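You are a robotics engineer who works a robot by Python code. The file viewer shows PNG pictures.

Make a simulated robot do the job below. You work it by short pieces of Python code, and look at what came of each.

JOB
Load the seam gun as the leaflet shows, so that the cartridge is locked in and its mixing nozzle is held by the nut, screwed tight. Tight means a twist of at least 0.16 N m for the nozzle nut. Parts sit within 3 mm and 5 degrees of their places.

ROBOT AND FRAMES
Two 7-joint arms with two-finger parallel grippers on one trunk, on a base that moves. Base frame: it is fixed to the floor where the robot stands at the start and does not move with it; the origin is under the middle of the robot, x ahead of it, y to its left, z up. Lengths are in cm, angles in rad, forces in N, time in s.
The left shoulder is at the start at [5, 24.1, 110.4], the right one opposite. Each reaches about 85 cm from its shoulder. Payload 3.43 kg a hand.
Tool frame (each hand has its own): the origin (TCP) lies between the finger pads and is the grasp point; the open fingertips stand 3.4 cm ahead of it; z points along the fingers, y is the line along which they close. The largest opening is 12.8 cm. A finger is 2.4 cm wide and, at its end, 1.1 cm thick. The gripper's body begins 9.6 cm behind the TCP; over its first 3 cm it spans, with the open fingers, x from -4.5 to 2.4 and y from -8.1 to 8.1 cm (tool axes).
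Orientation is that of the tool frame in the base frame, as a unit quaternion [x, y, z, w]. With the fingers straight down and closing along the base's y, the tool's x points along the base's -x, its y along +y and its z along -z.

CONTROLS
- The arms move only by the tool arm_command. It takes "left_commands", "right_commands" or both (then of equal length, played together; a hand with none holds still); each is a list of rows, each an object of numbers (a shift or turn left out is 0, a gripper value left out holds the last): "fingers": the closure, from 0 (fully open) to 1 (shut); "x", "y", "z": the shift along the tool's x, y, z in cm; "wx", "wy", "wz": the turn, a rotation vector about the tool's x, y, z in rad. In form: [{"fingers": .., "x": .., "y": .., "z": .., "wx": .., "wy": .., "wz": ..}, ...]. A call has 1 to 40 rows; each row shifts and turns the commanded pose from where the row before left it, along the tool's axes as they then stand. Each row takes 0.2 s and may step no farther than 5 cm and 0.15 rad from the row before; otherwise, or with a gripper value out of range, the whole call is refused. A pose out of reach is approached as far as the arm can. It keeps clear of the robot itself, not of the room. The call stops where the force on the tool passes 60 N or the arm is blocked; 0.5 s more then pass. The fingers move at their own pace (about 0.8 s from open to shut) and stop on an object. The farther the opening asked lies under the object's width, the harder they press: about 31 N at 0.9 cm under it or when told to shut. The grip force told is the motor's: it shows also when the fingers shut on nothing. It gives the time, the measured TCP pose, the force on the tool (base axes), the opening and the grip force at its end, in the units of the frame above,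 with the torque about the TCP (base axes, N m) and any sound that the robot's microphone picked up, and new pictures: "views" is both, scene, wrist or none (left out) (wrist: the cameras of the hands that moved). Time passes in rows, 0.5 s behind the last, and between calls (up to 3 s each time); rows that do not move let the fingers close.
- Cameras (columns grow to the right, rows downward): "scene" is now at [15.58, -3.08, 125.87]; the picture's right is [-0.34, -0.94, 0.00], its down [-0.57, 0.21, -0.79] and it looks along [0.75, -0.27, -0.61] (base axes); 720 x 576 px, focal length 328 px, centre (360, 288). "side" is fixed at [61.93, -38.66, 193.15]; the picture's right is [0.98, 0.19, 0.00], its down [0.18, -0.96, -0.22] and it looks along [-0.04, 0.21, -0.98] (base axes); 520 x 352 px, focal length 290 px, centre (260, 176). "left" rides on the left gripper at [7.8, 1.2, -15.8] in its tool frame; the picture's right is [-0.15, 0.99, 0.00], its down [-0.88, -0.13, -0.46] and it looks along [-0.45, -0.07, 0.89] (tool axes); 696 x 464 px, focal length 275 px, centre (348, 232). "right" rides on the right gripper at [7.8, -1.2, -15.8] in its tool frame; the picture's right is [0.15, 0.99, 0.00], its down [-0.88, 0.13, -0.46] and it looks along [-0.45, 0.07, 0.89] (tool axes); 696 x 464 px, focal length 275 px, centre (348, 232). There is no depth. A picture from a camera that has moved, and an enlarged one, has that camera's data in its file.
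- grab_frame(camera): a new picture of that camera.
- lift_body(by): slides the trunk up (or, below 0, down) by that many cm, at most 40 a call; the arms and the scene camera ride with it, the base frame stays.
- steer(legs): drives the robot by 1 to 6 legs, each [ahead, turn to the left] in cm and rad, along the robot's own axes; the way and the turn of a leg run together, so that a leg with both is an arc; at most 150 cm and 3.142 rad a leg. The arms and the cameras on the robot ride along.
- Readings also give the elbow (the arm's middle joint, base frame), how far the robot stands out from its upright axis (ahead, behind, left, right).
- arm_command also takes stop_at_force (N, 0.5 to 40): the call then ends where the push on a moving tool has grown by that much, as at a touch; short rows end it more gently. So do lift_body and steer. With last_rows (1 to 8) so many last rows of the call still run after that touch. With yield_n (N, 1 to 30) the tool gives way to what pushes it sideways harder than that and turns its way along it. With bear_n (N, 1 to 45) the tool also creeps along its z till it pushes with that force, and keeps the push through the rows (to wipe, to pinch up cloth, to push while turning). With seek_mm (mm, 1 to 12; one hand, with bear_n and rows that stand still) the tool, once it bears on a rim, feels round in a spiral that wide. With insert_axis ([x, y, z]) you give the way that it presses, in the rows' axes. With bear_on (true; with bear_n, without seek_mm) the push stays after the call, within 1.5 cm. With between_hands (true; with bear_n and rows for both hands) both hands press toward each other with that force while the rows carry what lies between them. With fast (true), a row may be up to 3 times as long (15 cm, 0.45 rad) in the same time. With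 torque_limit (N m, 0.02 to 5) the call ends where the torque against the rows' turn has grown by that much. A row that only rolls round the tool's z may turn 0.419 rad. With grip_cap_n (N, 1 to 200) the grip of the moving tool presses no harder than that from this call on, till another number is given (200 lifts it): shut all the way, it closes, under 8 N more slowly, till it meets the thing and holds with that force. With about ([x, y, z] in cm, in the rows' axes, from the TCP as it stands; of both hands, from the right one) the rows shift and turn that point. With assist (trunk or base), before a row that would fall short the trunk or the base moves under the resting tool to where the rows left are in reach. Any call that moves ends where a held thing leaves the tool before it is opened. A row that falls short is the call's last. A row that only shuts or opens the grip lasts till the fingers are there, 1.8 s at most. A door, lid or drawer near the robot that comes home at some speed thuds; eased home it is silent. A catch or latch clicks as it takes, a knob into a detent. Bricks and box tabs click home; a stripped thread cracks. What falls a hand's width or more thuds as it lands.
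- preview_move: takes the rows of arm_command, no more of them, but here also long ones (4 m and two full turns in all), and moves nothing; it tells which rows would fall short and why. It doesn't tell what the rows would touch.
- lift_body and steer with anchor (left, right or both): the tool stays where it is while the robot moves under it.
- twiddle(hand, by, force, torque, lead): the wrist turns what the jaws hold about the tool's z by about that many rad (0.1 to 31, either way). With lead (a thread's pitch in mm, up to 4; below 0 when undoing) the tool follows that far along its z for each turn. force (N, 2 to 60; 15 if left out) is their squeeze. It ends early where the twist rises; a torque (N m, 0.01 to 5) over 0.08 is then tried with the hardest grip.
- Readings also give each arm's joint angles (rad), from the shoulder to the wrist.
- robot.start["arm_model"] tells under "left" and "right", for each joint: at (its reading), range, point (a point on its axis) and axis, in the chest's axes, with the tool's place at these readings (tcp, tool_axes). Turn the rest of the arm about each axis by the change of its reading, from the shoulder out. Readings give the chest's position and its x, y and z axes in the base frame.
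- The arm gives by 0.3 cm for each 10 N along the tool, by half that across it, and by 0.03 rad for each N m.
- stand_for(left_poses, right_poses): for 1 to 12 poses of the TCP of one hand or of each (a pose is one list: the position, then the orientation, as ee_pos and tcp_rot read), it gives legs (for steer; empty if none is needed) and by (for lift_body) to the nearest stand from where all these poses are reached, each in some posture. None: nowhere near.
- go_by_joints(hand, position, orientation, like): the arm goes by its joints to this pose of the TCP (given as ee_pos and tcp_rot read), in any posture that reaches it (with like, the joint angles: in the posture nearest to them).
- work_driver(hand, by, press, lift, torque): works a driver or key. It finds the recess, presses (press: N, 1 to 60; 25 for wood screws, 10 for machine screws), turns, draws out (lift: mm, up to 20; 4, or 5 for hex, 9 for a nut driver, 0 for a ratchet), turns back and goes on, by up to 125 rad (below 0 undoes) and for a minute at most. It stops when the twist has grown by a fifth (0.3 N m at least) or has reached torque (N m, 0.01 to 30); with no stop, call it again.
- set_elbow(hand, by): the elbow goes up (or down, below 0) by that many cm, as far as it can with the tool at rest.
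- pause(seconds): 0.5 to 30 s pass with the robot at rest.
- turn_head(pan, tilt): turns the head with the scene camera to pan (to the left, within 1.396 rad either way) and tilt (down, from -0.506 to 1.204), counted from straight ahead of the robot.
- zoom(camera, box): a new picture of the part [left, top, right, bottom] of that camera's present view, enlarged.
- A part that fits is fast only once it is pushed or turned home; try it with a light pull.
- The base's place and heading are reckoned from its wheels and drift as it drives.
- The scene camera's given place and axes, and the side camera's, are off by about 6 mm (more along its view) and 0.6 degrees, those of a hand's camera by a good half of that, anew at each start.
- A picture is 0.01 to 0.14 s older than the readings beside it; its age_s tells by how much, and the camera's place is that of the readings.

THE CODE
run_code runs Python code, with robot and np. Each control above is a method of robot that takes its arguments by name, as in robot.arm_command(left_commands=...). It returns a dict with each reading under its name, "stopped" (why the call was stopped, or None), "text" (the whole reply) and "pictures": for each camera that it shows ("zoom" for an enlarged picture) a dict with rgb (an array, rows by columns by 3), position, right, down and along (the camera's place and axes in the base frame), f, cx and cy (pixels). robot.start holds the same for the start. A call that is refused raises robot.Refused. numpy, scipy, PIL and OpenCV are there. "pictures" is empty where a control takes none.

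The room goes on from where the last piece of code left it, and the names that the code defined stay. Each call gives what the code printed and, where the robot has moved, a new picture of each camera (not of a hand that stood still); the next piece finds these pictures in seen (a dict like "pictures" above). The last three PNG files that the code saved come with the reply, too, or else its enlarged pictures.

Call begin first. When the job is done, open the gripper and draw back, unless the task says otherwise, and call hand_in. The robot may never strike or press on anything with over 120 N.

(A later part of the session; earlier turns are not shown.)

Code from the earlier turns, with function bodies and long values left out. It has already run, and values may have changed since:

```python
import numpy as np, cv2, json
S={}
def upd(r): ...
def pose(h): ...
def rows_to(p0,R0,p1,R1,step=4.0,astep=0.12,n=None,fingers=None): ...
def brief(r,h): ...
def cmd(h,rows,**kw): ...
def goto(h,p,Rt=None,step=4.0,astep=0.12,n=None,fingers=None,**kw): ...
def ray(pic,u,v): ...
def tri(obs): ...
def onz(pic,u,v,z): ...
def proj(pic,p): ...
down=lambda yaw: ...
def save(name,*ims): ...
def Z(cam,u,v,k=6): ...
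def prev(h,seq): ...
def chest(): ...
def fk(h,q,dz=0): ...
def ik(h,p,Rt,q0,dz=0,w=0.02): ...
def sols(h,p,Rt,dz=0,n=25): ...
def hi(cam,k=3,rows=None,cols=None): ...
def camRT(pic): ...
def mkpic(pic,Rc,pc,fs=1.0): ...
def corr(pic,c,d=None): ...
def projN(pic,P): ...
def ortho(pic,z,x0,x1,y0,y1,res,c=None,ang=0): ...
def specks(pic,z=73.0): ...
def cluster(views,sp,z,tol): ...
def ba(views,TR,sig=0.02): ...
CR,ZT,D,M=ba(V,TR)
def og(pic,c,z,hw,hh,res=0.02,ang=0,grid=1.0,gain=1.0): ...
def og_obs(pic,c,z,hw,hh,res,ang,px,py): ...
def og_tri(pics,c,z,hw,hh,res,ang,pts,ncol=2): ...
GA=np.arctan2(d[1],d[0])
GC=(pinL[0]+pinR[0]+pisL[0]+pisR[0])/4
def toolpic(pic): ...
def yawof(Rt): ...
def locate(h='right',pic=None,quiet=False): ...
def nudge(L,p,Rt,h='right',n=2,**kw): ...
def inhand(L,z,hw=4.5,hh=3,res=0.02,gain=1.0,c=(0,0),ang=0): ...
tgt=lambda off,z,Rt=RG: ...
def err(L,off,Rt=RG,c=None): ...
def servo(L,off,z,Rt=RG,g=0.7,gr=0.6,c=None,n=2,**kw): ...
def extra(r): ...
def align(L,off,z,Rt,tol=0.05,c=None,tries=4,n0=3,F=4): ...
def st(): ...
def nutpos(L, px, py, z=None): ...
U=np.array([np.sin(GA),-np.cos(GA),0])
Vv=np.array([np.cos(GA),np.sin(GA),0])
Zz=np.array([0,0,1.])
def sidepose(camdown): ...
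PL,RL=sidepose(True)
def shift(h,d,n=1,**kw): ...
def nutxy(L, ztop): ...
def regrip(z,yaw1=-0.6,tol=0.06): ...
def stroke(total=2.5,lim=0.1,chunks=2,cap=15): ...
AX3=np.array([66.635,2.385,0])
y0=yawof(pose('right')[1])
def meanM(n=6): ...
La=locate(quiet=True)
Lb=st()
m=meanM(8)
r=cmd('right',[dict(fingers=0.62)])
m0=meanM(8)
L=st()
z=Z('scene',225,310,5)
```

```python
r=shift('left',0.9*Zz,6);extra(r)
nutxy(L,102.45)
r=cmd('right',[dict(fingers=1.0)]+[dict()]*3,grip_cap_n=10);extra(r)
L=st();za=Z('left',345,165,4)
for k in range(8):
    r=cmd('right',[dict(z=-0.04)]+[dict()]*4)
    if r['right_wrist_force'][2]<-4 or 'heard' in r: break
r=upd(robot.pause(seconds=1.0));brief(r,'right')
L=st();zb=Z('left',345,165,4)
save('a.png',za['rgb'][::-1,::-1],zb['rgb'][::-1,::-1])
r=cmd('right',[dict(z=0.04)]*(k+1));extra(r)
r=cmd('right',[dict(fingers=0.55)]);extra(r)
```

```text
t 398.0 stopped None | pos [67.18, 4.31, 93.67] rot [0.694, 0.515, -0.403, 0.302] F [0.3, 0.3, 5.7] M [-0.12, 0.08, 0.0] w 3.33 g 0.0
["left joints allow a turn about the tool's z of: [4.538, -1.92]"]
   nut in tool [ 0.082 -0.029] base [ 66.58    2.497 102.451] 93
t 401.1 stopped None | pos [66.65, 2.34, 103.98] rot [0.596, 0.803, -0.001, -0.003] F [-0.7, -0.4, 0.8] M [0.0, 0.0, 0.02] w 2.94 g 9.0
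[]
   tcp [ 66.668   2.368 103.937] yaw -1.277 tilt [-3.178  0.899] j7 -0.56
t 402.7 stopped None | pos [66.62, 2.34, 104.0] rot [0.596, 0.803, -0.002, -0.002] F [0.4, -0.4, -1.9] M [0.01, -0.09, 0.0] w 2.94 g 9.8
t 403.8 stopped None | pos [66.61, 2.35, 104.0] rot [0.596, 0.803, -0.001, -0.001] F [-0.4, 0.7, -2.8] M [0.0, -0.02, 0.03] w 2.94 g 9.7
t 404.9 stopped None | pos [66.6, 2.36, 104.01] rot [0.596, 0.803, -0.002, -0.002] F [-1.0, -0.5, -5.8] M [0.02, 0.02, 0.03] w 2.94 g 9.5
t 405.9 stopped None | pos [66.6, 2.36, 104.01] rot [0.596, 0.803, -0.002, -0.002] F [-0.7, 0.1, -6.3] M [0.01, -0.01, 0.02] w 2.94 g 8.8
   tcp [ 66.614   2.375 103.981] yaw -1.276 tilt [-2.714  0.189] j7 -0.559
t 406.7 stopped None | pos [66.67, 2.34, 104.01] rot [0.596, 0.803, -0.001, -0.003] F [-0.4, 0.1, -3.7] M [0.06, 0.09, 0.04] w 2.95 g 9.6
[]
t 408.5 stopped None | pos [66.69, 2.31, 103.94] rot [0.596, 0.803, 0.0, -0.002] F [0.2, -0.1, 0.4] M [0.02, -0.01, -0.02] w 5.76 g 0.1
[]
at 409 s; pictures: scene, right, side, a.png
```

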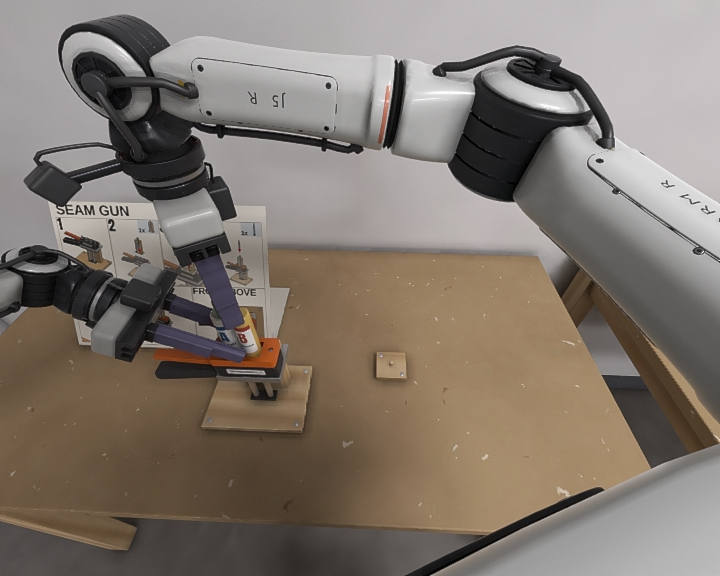

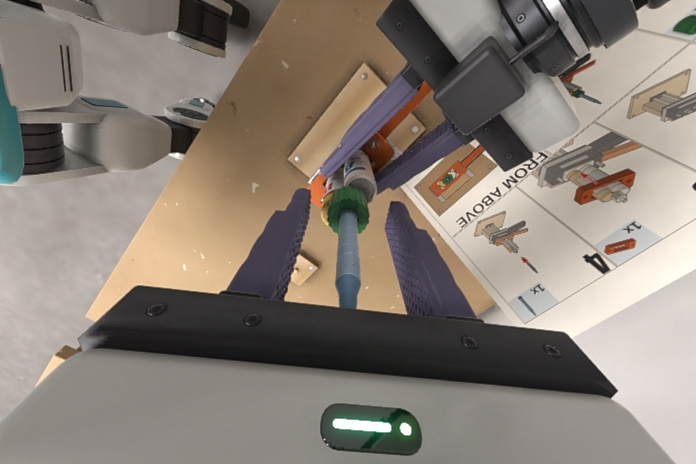

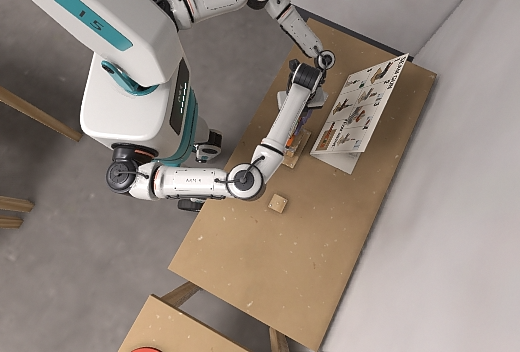

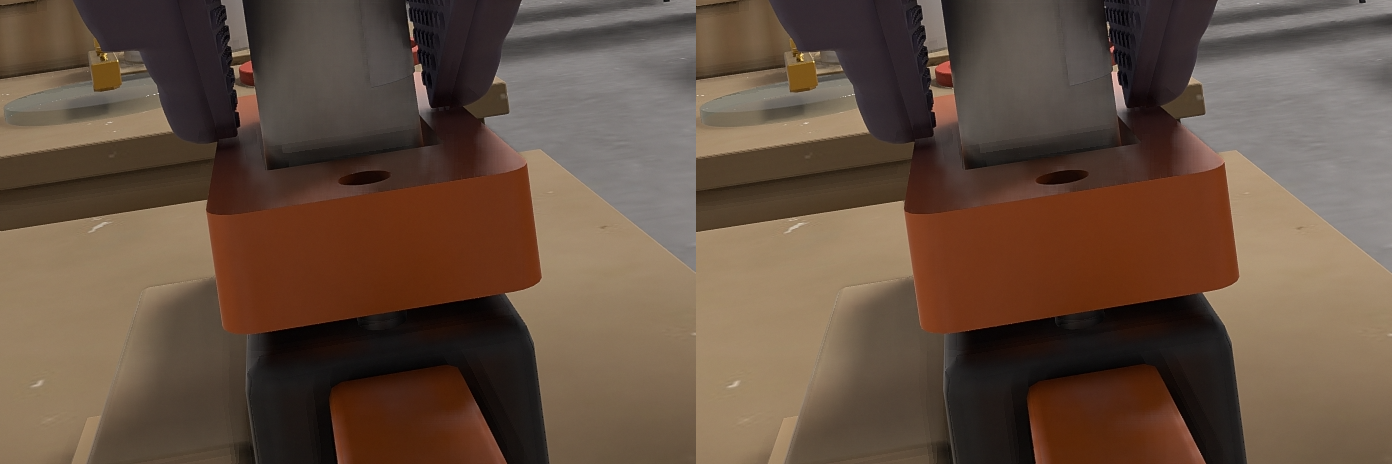

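```python
r=shift('left',1.3*Zz,6);extra(r)
r=upd(robot.pause(seconds=0.6));brief(r,'left')
assert abs(r['left_wrist_force'][2])<1.5
r=cmd('right',[dict(fingers=1.0)]+[dict()]*3,grip_cap_n=10);extra(r)
L=st();za=Z('left',345,155,4)
for k in range(8):
    r=cmd('right',[dict(z=-0.03)]+[dict()]*4)
    if r['right_wrist_force'][2]<-3.8 or 'heard' in r: break
r=upd(robot.pause(seconds=1.0));brief(r,'right');brief(r,'left')
L=st();zb=Z('left',345,155,4)
save('a.png',za['rgb'][::-1,::-1],zb['rgb'][::-1,::-1])
r=cmd('right',[dict(z=0.03)]*(k+1));extra(r)
r=cmd('right',[dict(fingers=0.5)]);extra(r)
```

```text
t 410.1 stopped None | pos [67.24, 4.62, 94.96] rot [0.696, 0.515, -0.401, 0.3] F [-0.2, 0.1, -0.7] M [0.02, 0.01, -0.02] w 3.33 g 0.1
["left joints allow a turn about the tool's z of: [4.712, -1.92]"]
t 410.7 stopped None | pos [67.24, 4.61, 94.95] rot [0.696, 0.515, -0.401, 0.3] F [0.0, 0.7, 0.2] M [-0.02, -0.01, -0.01] w 3.33 g 0.0
t 413.9 stopped None | pos [66.68, 2.34, 104.01] rot [0.596, 0.803, -0.001, -0.003] F [-0.2, -0.5, 0.2] M [-0.01, -0.03, 0.0] w 2.95 g 9.5
[]
   tcp [ 66.717   2.326 103.879] yaw -1.276 tilt [-2.562  0.891] j7 -0.56
t 415.0 stopped None | pos [66.59, 2.3, 103.87] rot [0.596, 0.803, -0.001, -0.001] F [0.1, 0.0, -1.8] M [0.01, -0.12, -0.03] w 2.95 g 9.4
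t 416.1 stopped None | pos [66.6, 2.3, 103.87] rot [0.596, 0.803, -0.001, -0.001] F [0.3, -0.3, -3.0] M [-0.01, -0.09, -0.01] w 2.95 g 8.8
t 417.2 stopped None | pos [66.59, 2.31, 103.87] rot [0.596, 0.803, -0.001, -0.001] F [0.1, -0.7, -2.9] M [0.0, -0.09, 0.02] w 2.95 g 9.1
t 418.3 stopped None | pos [66.62, 2.3, 103.87] rot [0.596, 0.803, -0.002, -0.002] F [-0.3, -0.3, -6.1] M [-0.02, -0.02, 0.01] w 2.95 g 8.6
t 419.3 stopped None | pos [66.62, 2.3, 103.87] rot [0.596, 0.803, -0.002, -0.002] F [-0.5, 0.3, -5.1] M [-0.01, -0.04, 0.02] w 2.95 g 8.8
t 419.3 stopped None | pos [67.26, 4.61, 94.92] rot [0.694, 0.516, -0.401, 0.301] F [-0.1, 0.2, 0.1] M [0.01, 0.03, -0.01] w 3.33 g 0.1
   tcp [ 66.682   2.337 103.898] yaw -1.276 tilt [-3.067  0.356] j7 -0.559
t 420.2 stopped None | pos [66.63, 2.34, 103.87] rot [0.596, 0.803, -0.002, -0.002] F [-0.1, -1.3, -3.5] M [-0.03, 0.02, -0.01] w 2.95 g 9.6
[]
t 421.1 stopped None | pos [66.69, 2.33, 103.88] rot [0.596, 0.803, -0.002, -0.002] F [0.0, -0.2, 0.2] M [0.01, 0.01, 0.01] w 6.37 g 0.1
[]
at 421 s; pictures: scene, right, left, side, a.png
```

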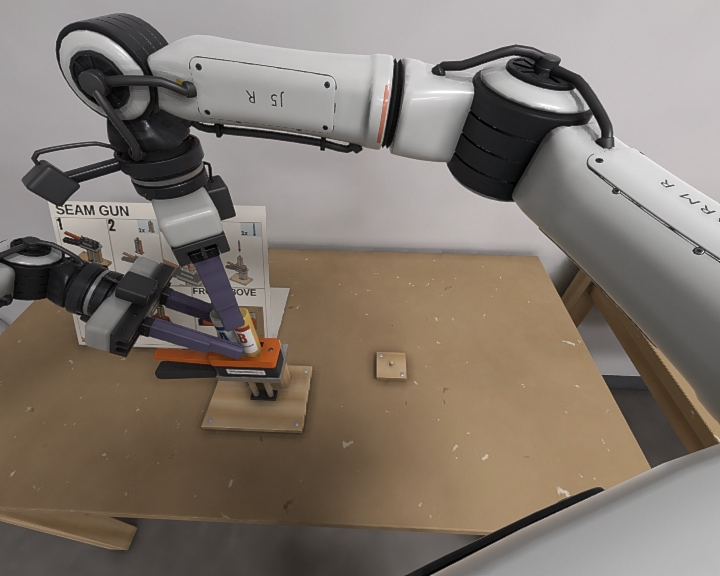

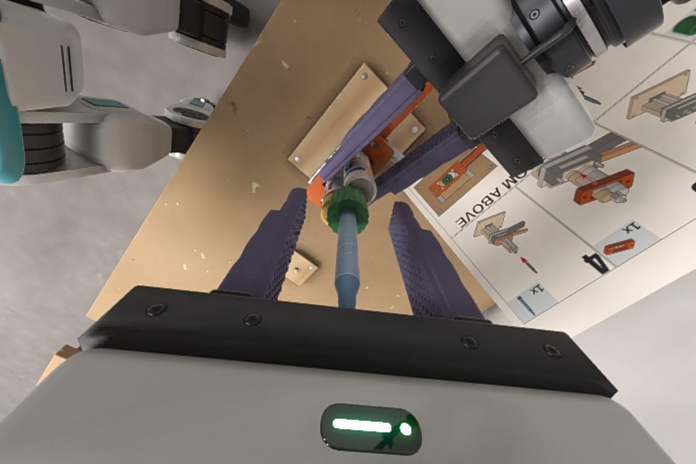

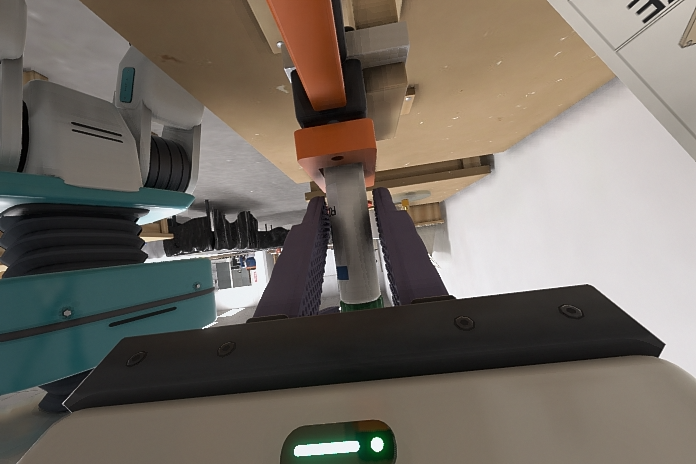

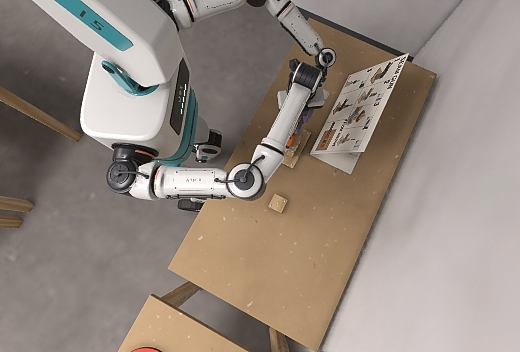

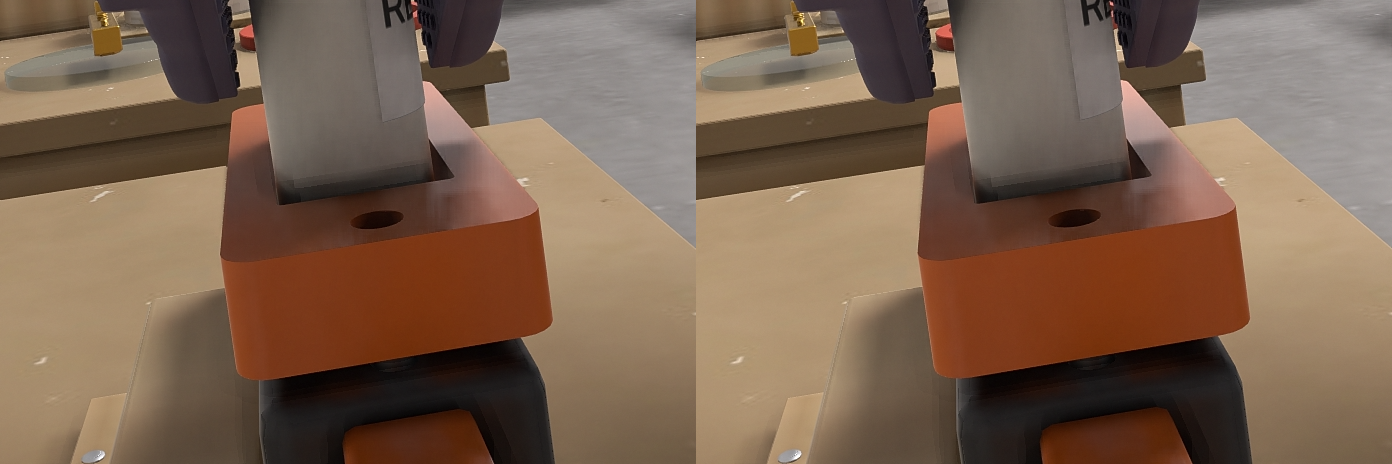

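```python
r=cmd('right',[dict(z=-2.4)]*6,stop_at_force=3,grip_cap_n=200);extra(r)
r=cmd('left',[dict(fingers=0.55)])
r=shift('left',9*Vv+3*Zz,6,stop_at_force=3);extra(r)
r=goto('left',[58,30,112],RL,step=3,fingers=0.0);extra(r)
r=cmd('right',[dict(fingers=0.0)])
print(S['right_ee_pos'])
W=[]
for p,y in [([63,-1,118.5],-0.35),([66,0,118.5],-1.87),([68,0,118.5],-3.3)]:
    r=goto('right',p,down(y));W.append(locate())
ims=[og(w,GC,112.32,3,2.2,0.015,ang=GA) for w in W]
ims1=[og(w,GC,102.42,3,2.2,0.015,ang=GA) for w in W]
ims2=[og(w,GC,99.5,3,2.2,0.015,ang=GA) for w in W]
ims3=[og(w,GC,91.0,6,3,0.03,ang=GA) for w in W]
save('a.png',np.vstack([np.hstack(x) for x in (ims,ims1,ims2,ims3)]))
```

```text
t 427.3 stopped None | pos [66.48, 2.25, 118.48] rot [0.596, 0.803, -0.002, -0.002] F [-0.5, 0.2, -0.4] M [-0.01, 0.01, -0.03] w 6.37 g 0.1
[]
t 428.0 stopped None | pos [67.24, 4.6, 94.94] rot [0.694, 0.517, -0.403, 0.298] F [0.0, -0.5, 0.4] M [-0.02, -0.03, 0.02] w 5.73 g 0.0
t 432.3 stopped None | pos [69.97, 13.08, 97.75] rot [0.694, 0.517, -0.404, 0.298] F [-0.3, -0.2, 0.2] M [-0.01, 0.01, 0.02] w 5.73 g 0.0
["left joints allow a turn about the tool's z of: [4.538, -1.92]"]
t 434.6 stopped None | pos [57.94, 29.95, 112.22] rot [0.697, 0.515, -0.4, 0.298] F [-0.3, -0.1, -0.8] M [0.02, -0.04, -0.02] w 12.81 g 0.1
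["left joints allow a turn about the tool's z of: [4.538, -1.745]"]
t 435.6 stopped None | pos [66.5, 2.24, 118.46] rot [0.596, 0.803, -0.002, -0.002] F [0.3, -0.2, 0.6] M [0.0, 0.04, 0.01] w 12.79 g 0.0
[66.5, 2.24, 118.46]
t 437.5 stopped None | pos [62.97, -0.83, 118.5] rot [0.176, 0.984, -0.001, 0.004] F [0.8, 0.1, 0.3] M [0.0, -0.01, 0.0] w 12.79 g 0.1
locate n 48 of 62 med 0.46 tcp [ 63.091  -0.789 118.365] vs reading [ 0.121  0.041 -0.135] zaxis [ 6.623 -1.96 ] yaw -0.3526
t 440.6 stopped None | pos [66.05, -0.06, 118.42] rot [0.805, 0.593, 0.0, -0.003] F [0.4, -0.9, 0.2] M [0.01, -0.01, -0.02] w 12.79 g 0.0
locate n 28 of 30 med 0.38 tcp [ 66.155  -0.071 118.407] vs reading [ 0.105 -0.011 -0.013] zaxis [-4.836  3.498] yaw -1.8711
t 443.3 stopped None | pos [68.0, -0.03, 118.4] rot [0.997, -0.08, -0.002, 0.0] F [-0.1, 0.0, 1.4] M [0.0, -0.01, 0.01] w 12.79 g 0.1
locate n 43 of 49 med 0.4 tcp [ 68.126   0.083 118.404] vs reading [0.126 0.113 0.004] zaxis [-0.699 -1.205] yaw 2.9834
at 443 s; pictures: scene, right, left, side, a.png
```

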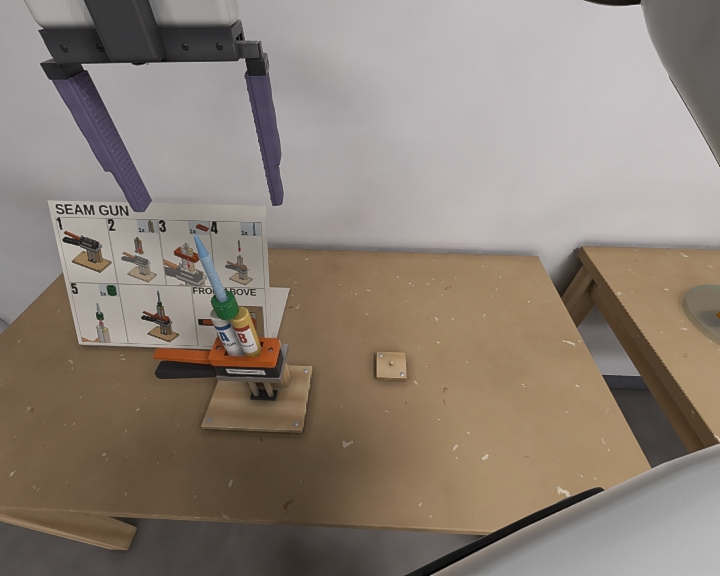

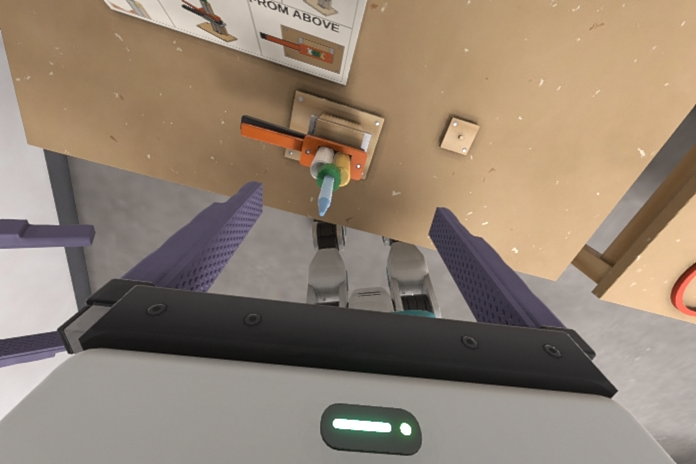

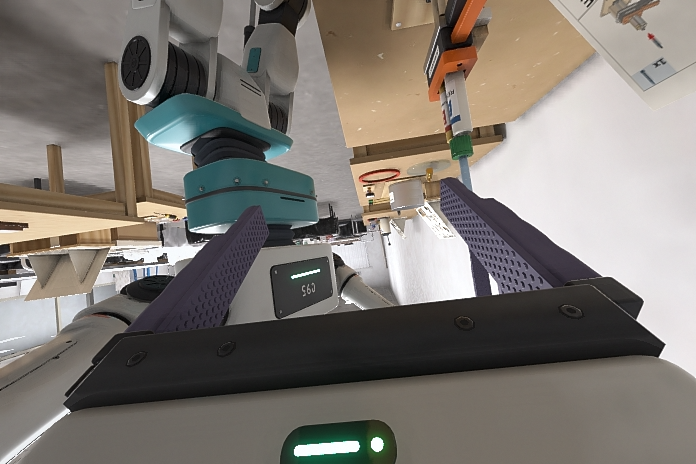

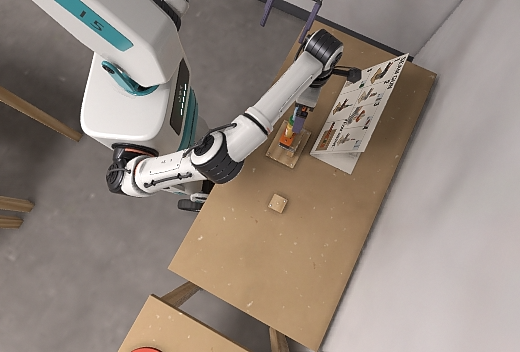

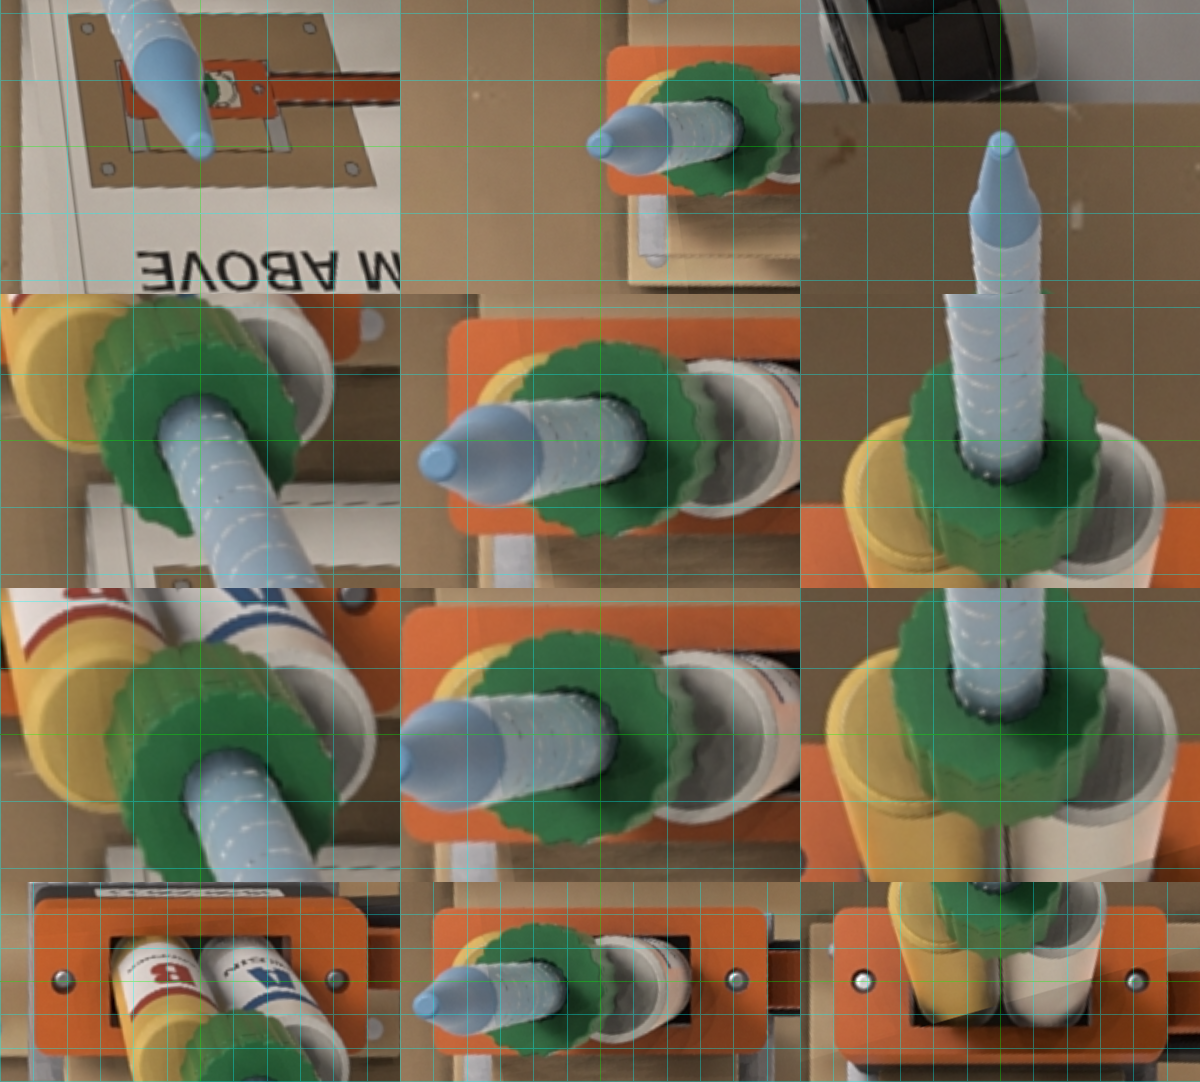

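```python
r=goto('right',[GC[0]+7.9*U[0]*(-1)+1.2*Vv[0]*0,GC[1]-7.9*U[1],118.5],down(GA+np.pi/2))
Lt=locate()
print(Lt['position']-GC)
uv=proj(Lt,[GC[0],GC[1],99.5])/3
z=Z('right',uv[0],uv[1]);z=mkpic(z,*camRT(Lt),1+CR[6])
im=og(z,GC,99.45,3.5,2.2,0.007,ang=GA,grid=0.5)
save('a.png',im)
```

```text
t 444.3 stopped None | pos [59.07, 4.5, 118.71] rot [0.989, -0.145, 0.004, 0.002] F [0.4, -0.1, -0.1] M [0.04, 0.01, -0.02] w 12.79 g 0.0
locate n 35 of 42 med 0.51 tcp [ 59.043   4.651 118.64 ] vs reading [-0.027  0.151 -0.07 ] zaxis [10.275 -5.283] yaw 2.8523
[ 0.174  1.188 44.235]
at 444 s; pictures: scene, right, side, a.png
```

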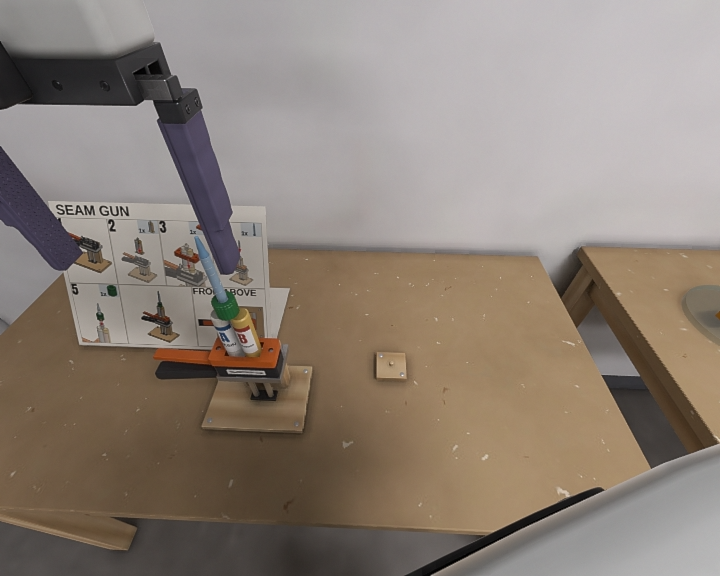

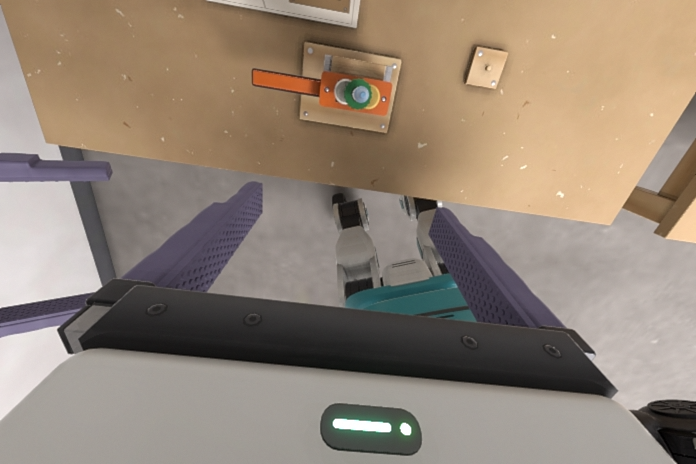

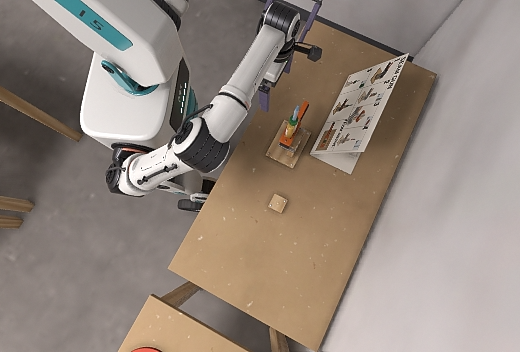

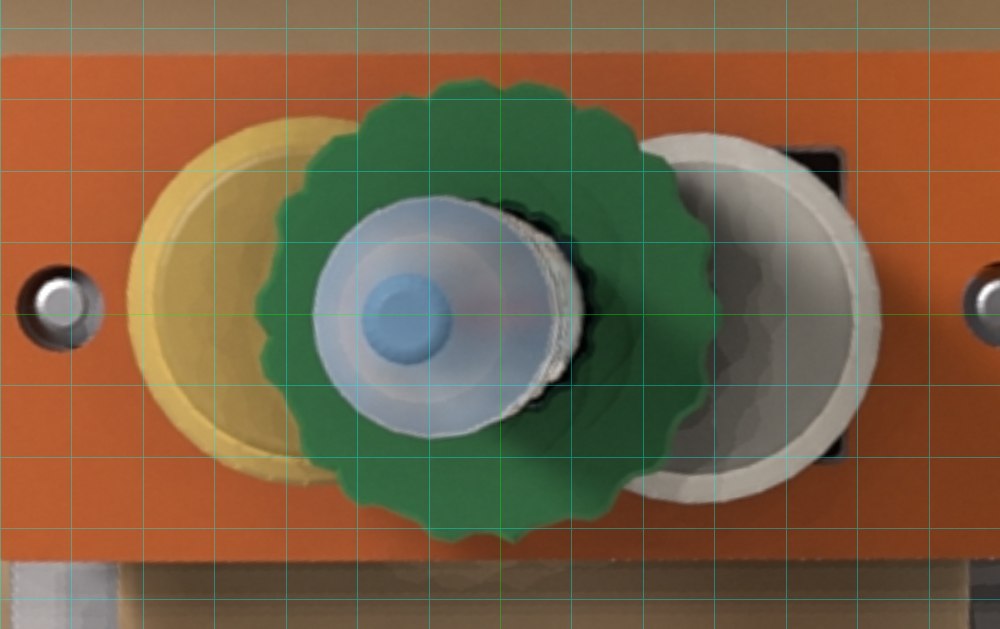

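```python
r=goto('right',[58,-30,119],down(-2.4),step=3);extra(r)
r=upd(robot.pause(seconds=2));brief(r,'right');brief(r,'left')
z=Z('scene',215,325,2.6);save('a.png',z['rgb'])
```

```text
t 447.2 stopped None | pos [58.08, -29.79, 118.58] rot [0.931, 0.364, 0.0, -0.004] F [0.1, 1.3, 0.1] M [-0.01, 0.0, -0.02] w 12.79 g 0.1
[]
t 449.2 stopped None | pos [58.11, -29.77, 118.58] rot [0.931, 0.364, 0.001, -0.003] F [-0.6, -0.2, 0.8] M [0.0, 0.01, -0.01] w 12.79 g 0.1
t 449.2 stopped None | pos [57.97, 30.07, 112.24] rot [0.698, 0.514, -0.401, 0.297] F [0.4, -0.4, 0.1] M [0.01, -0.02, 0.01] w 12.81 g 0.2
at 449 s; pictures: scene, right, side, a.png
```

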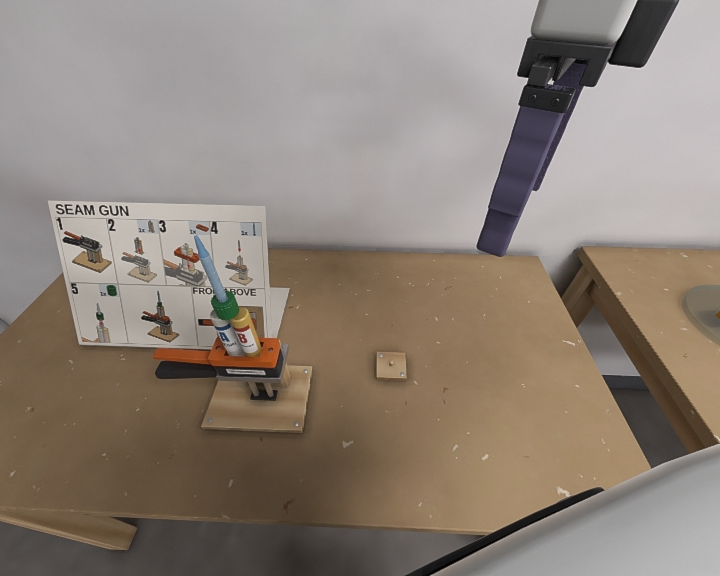

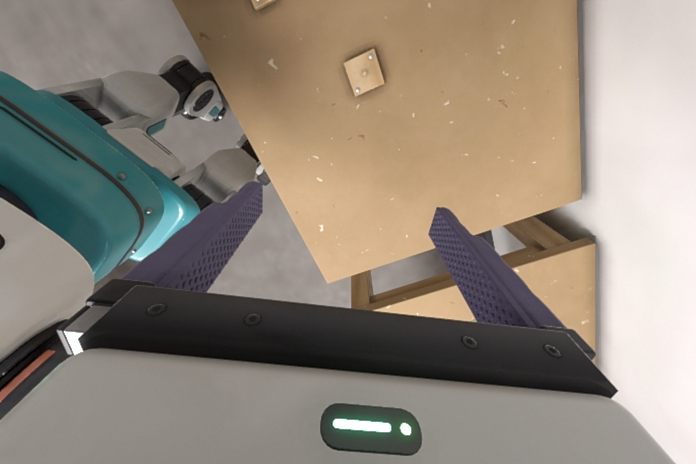

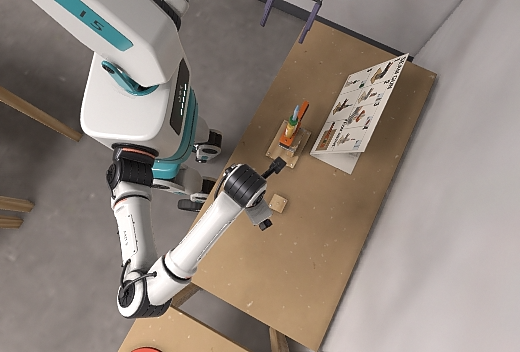

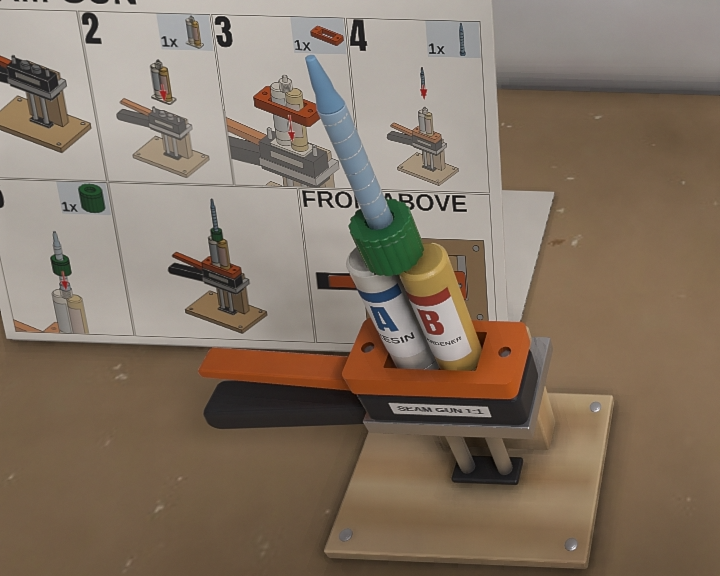

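Request:
hand_in()

```text
Handed in.
```

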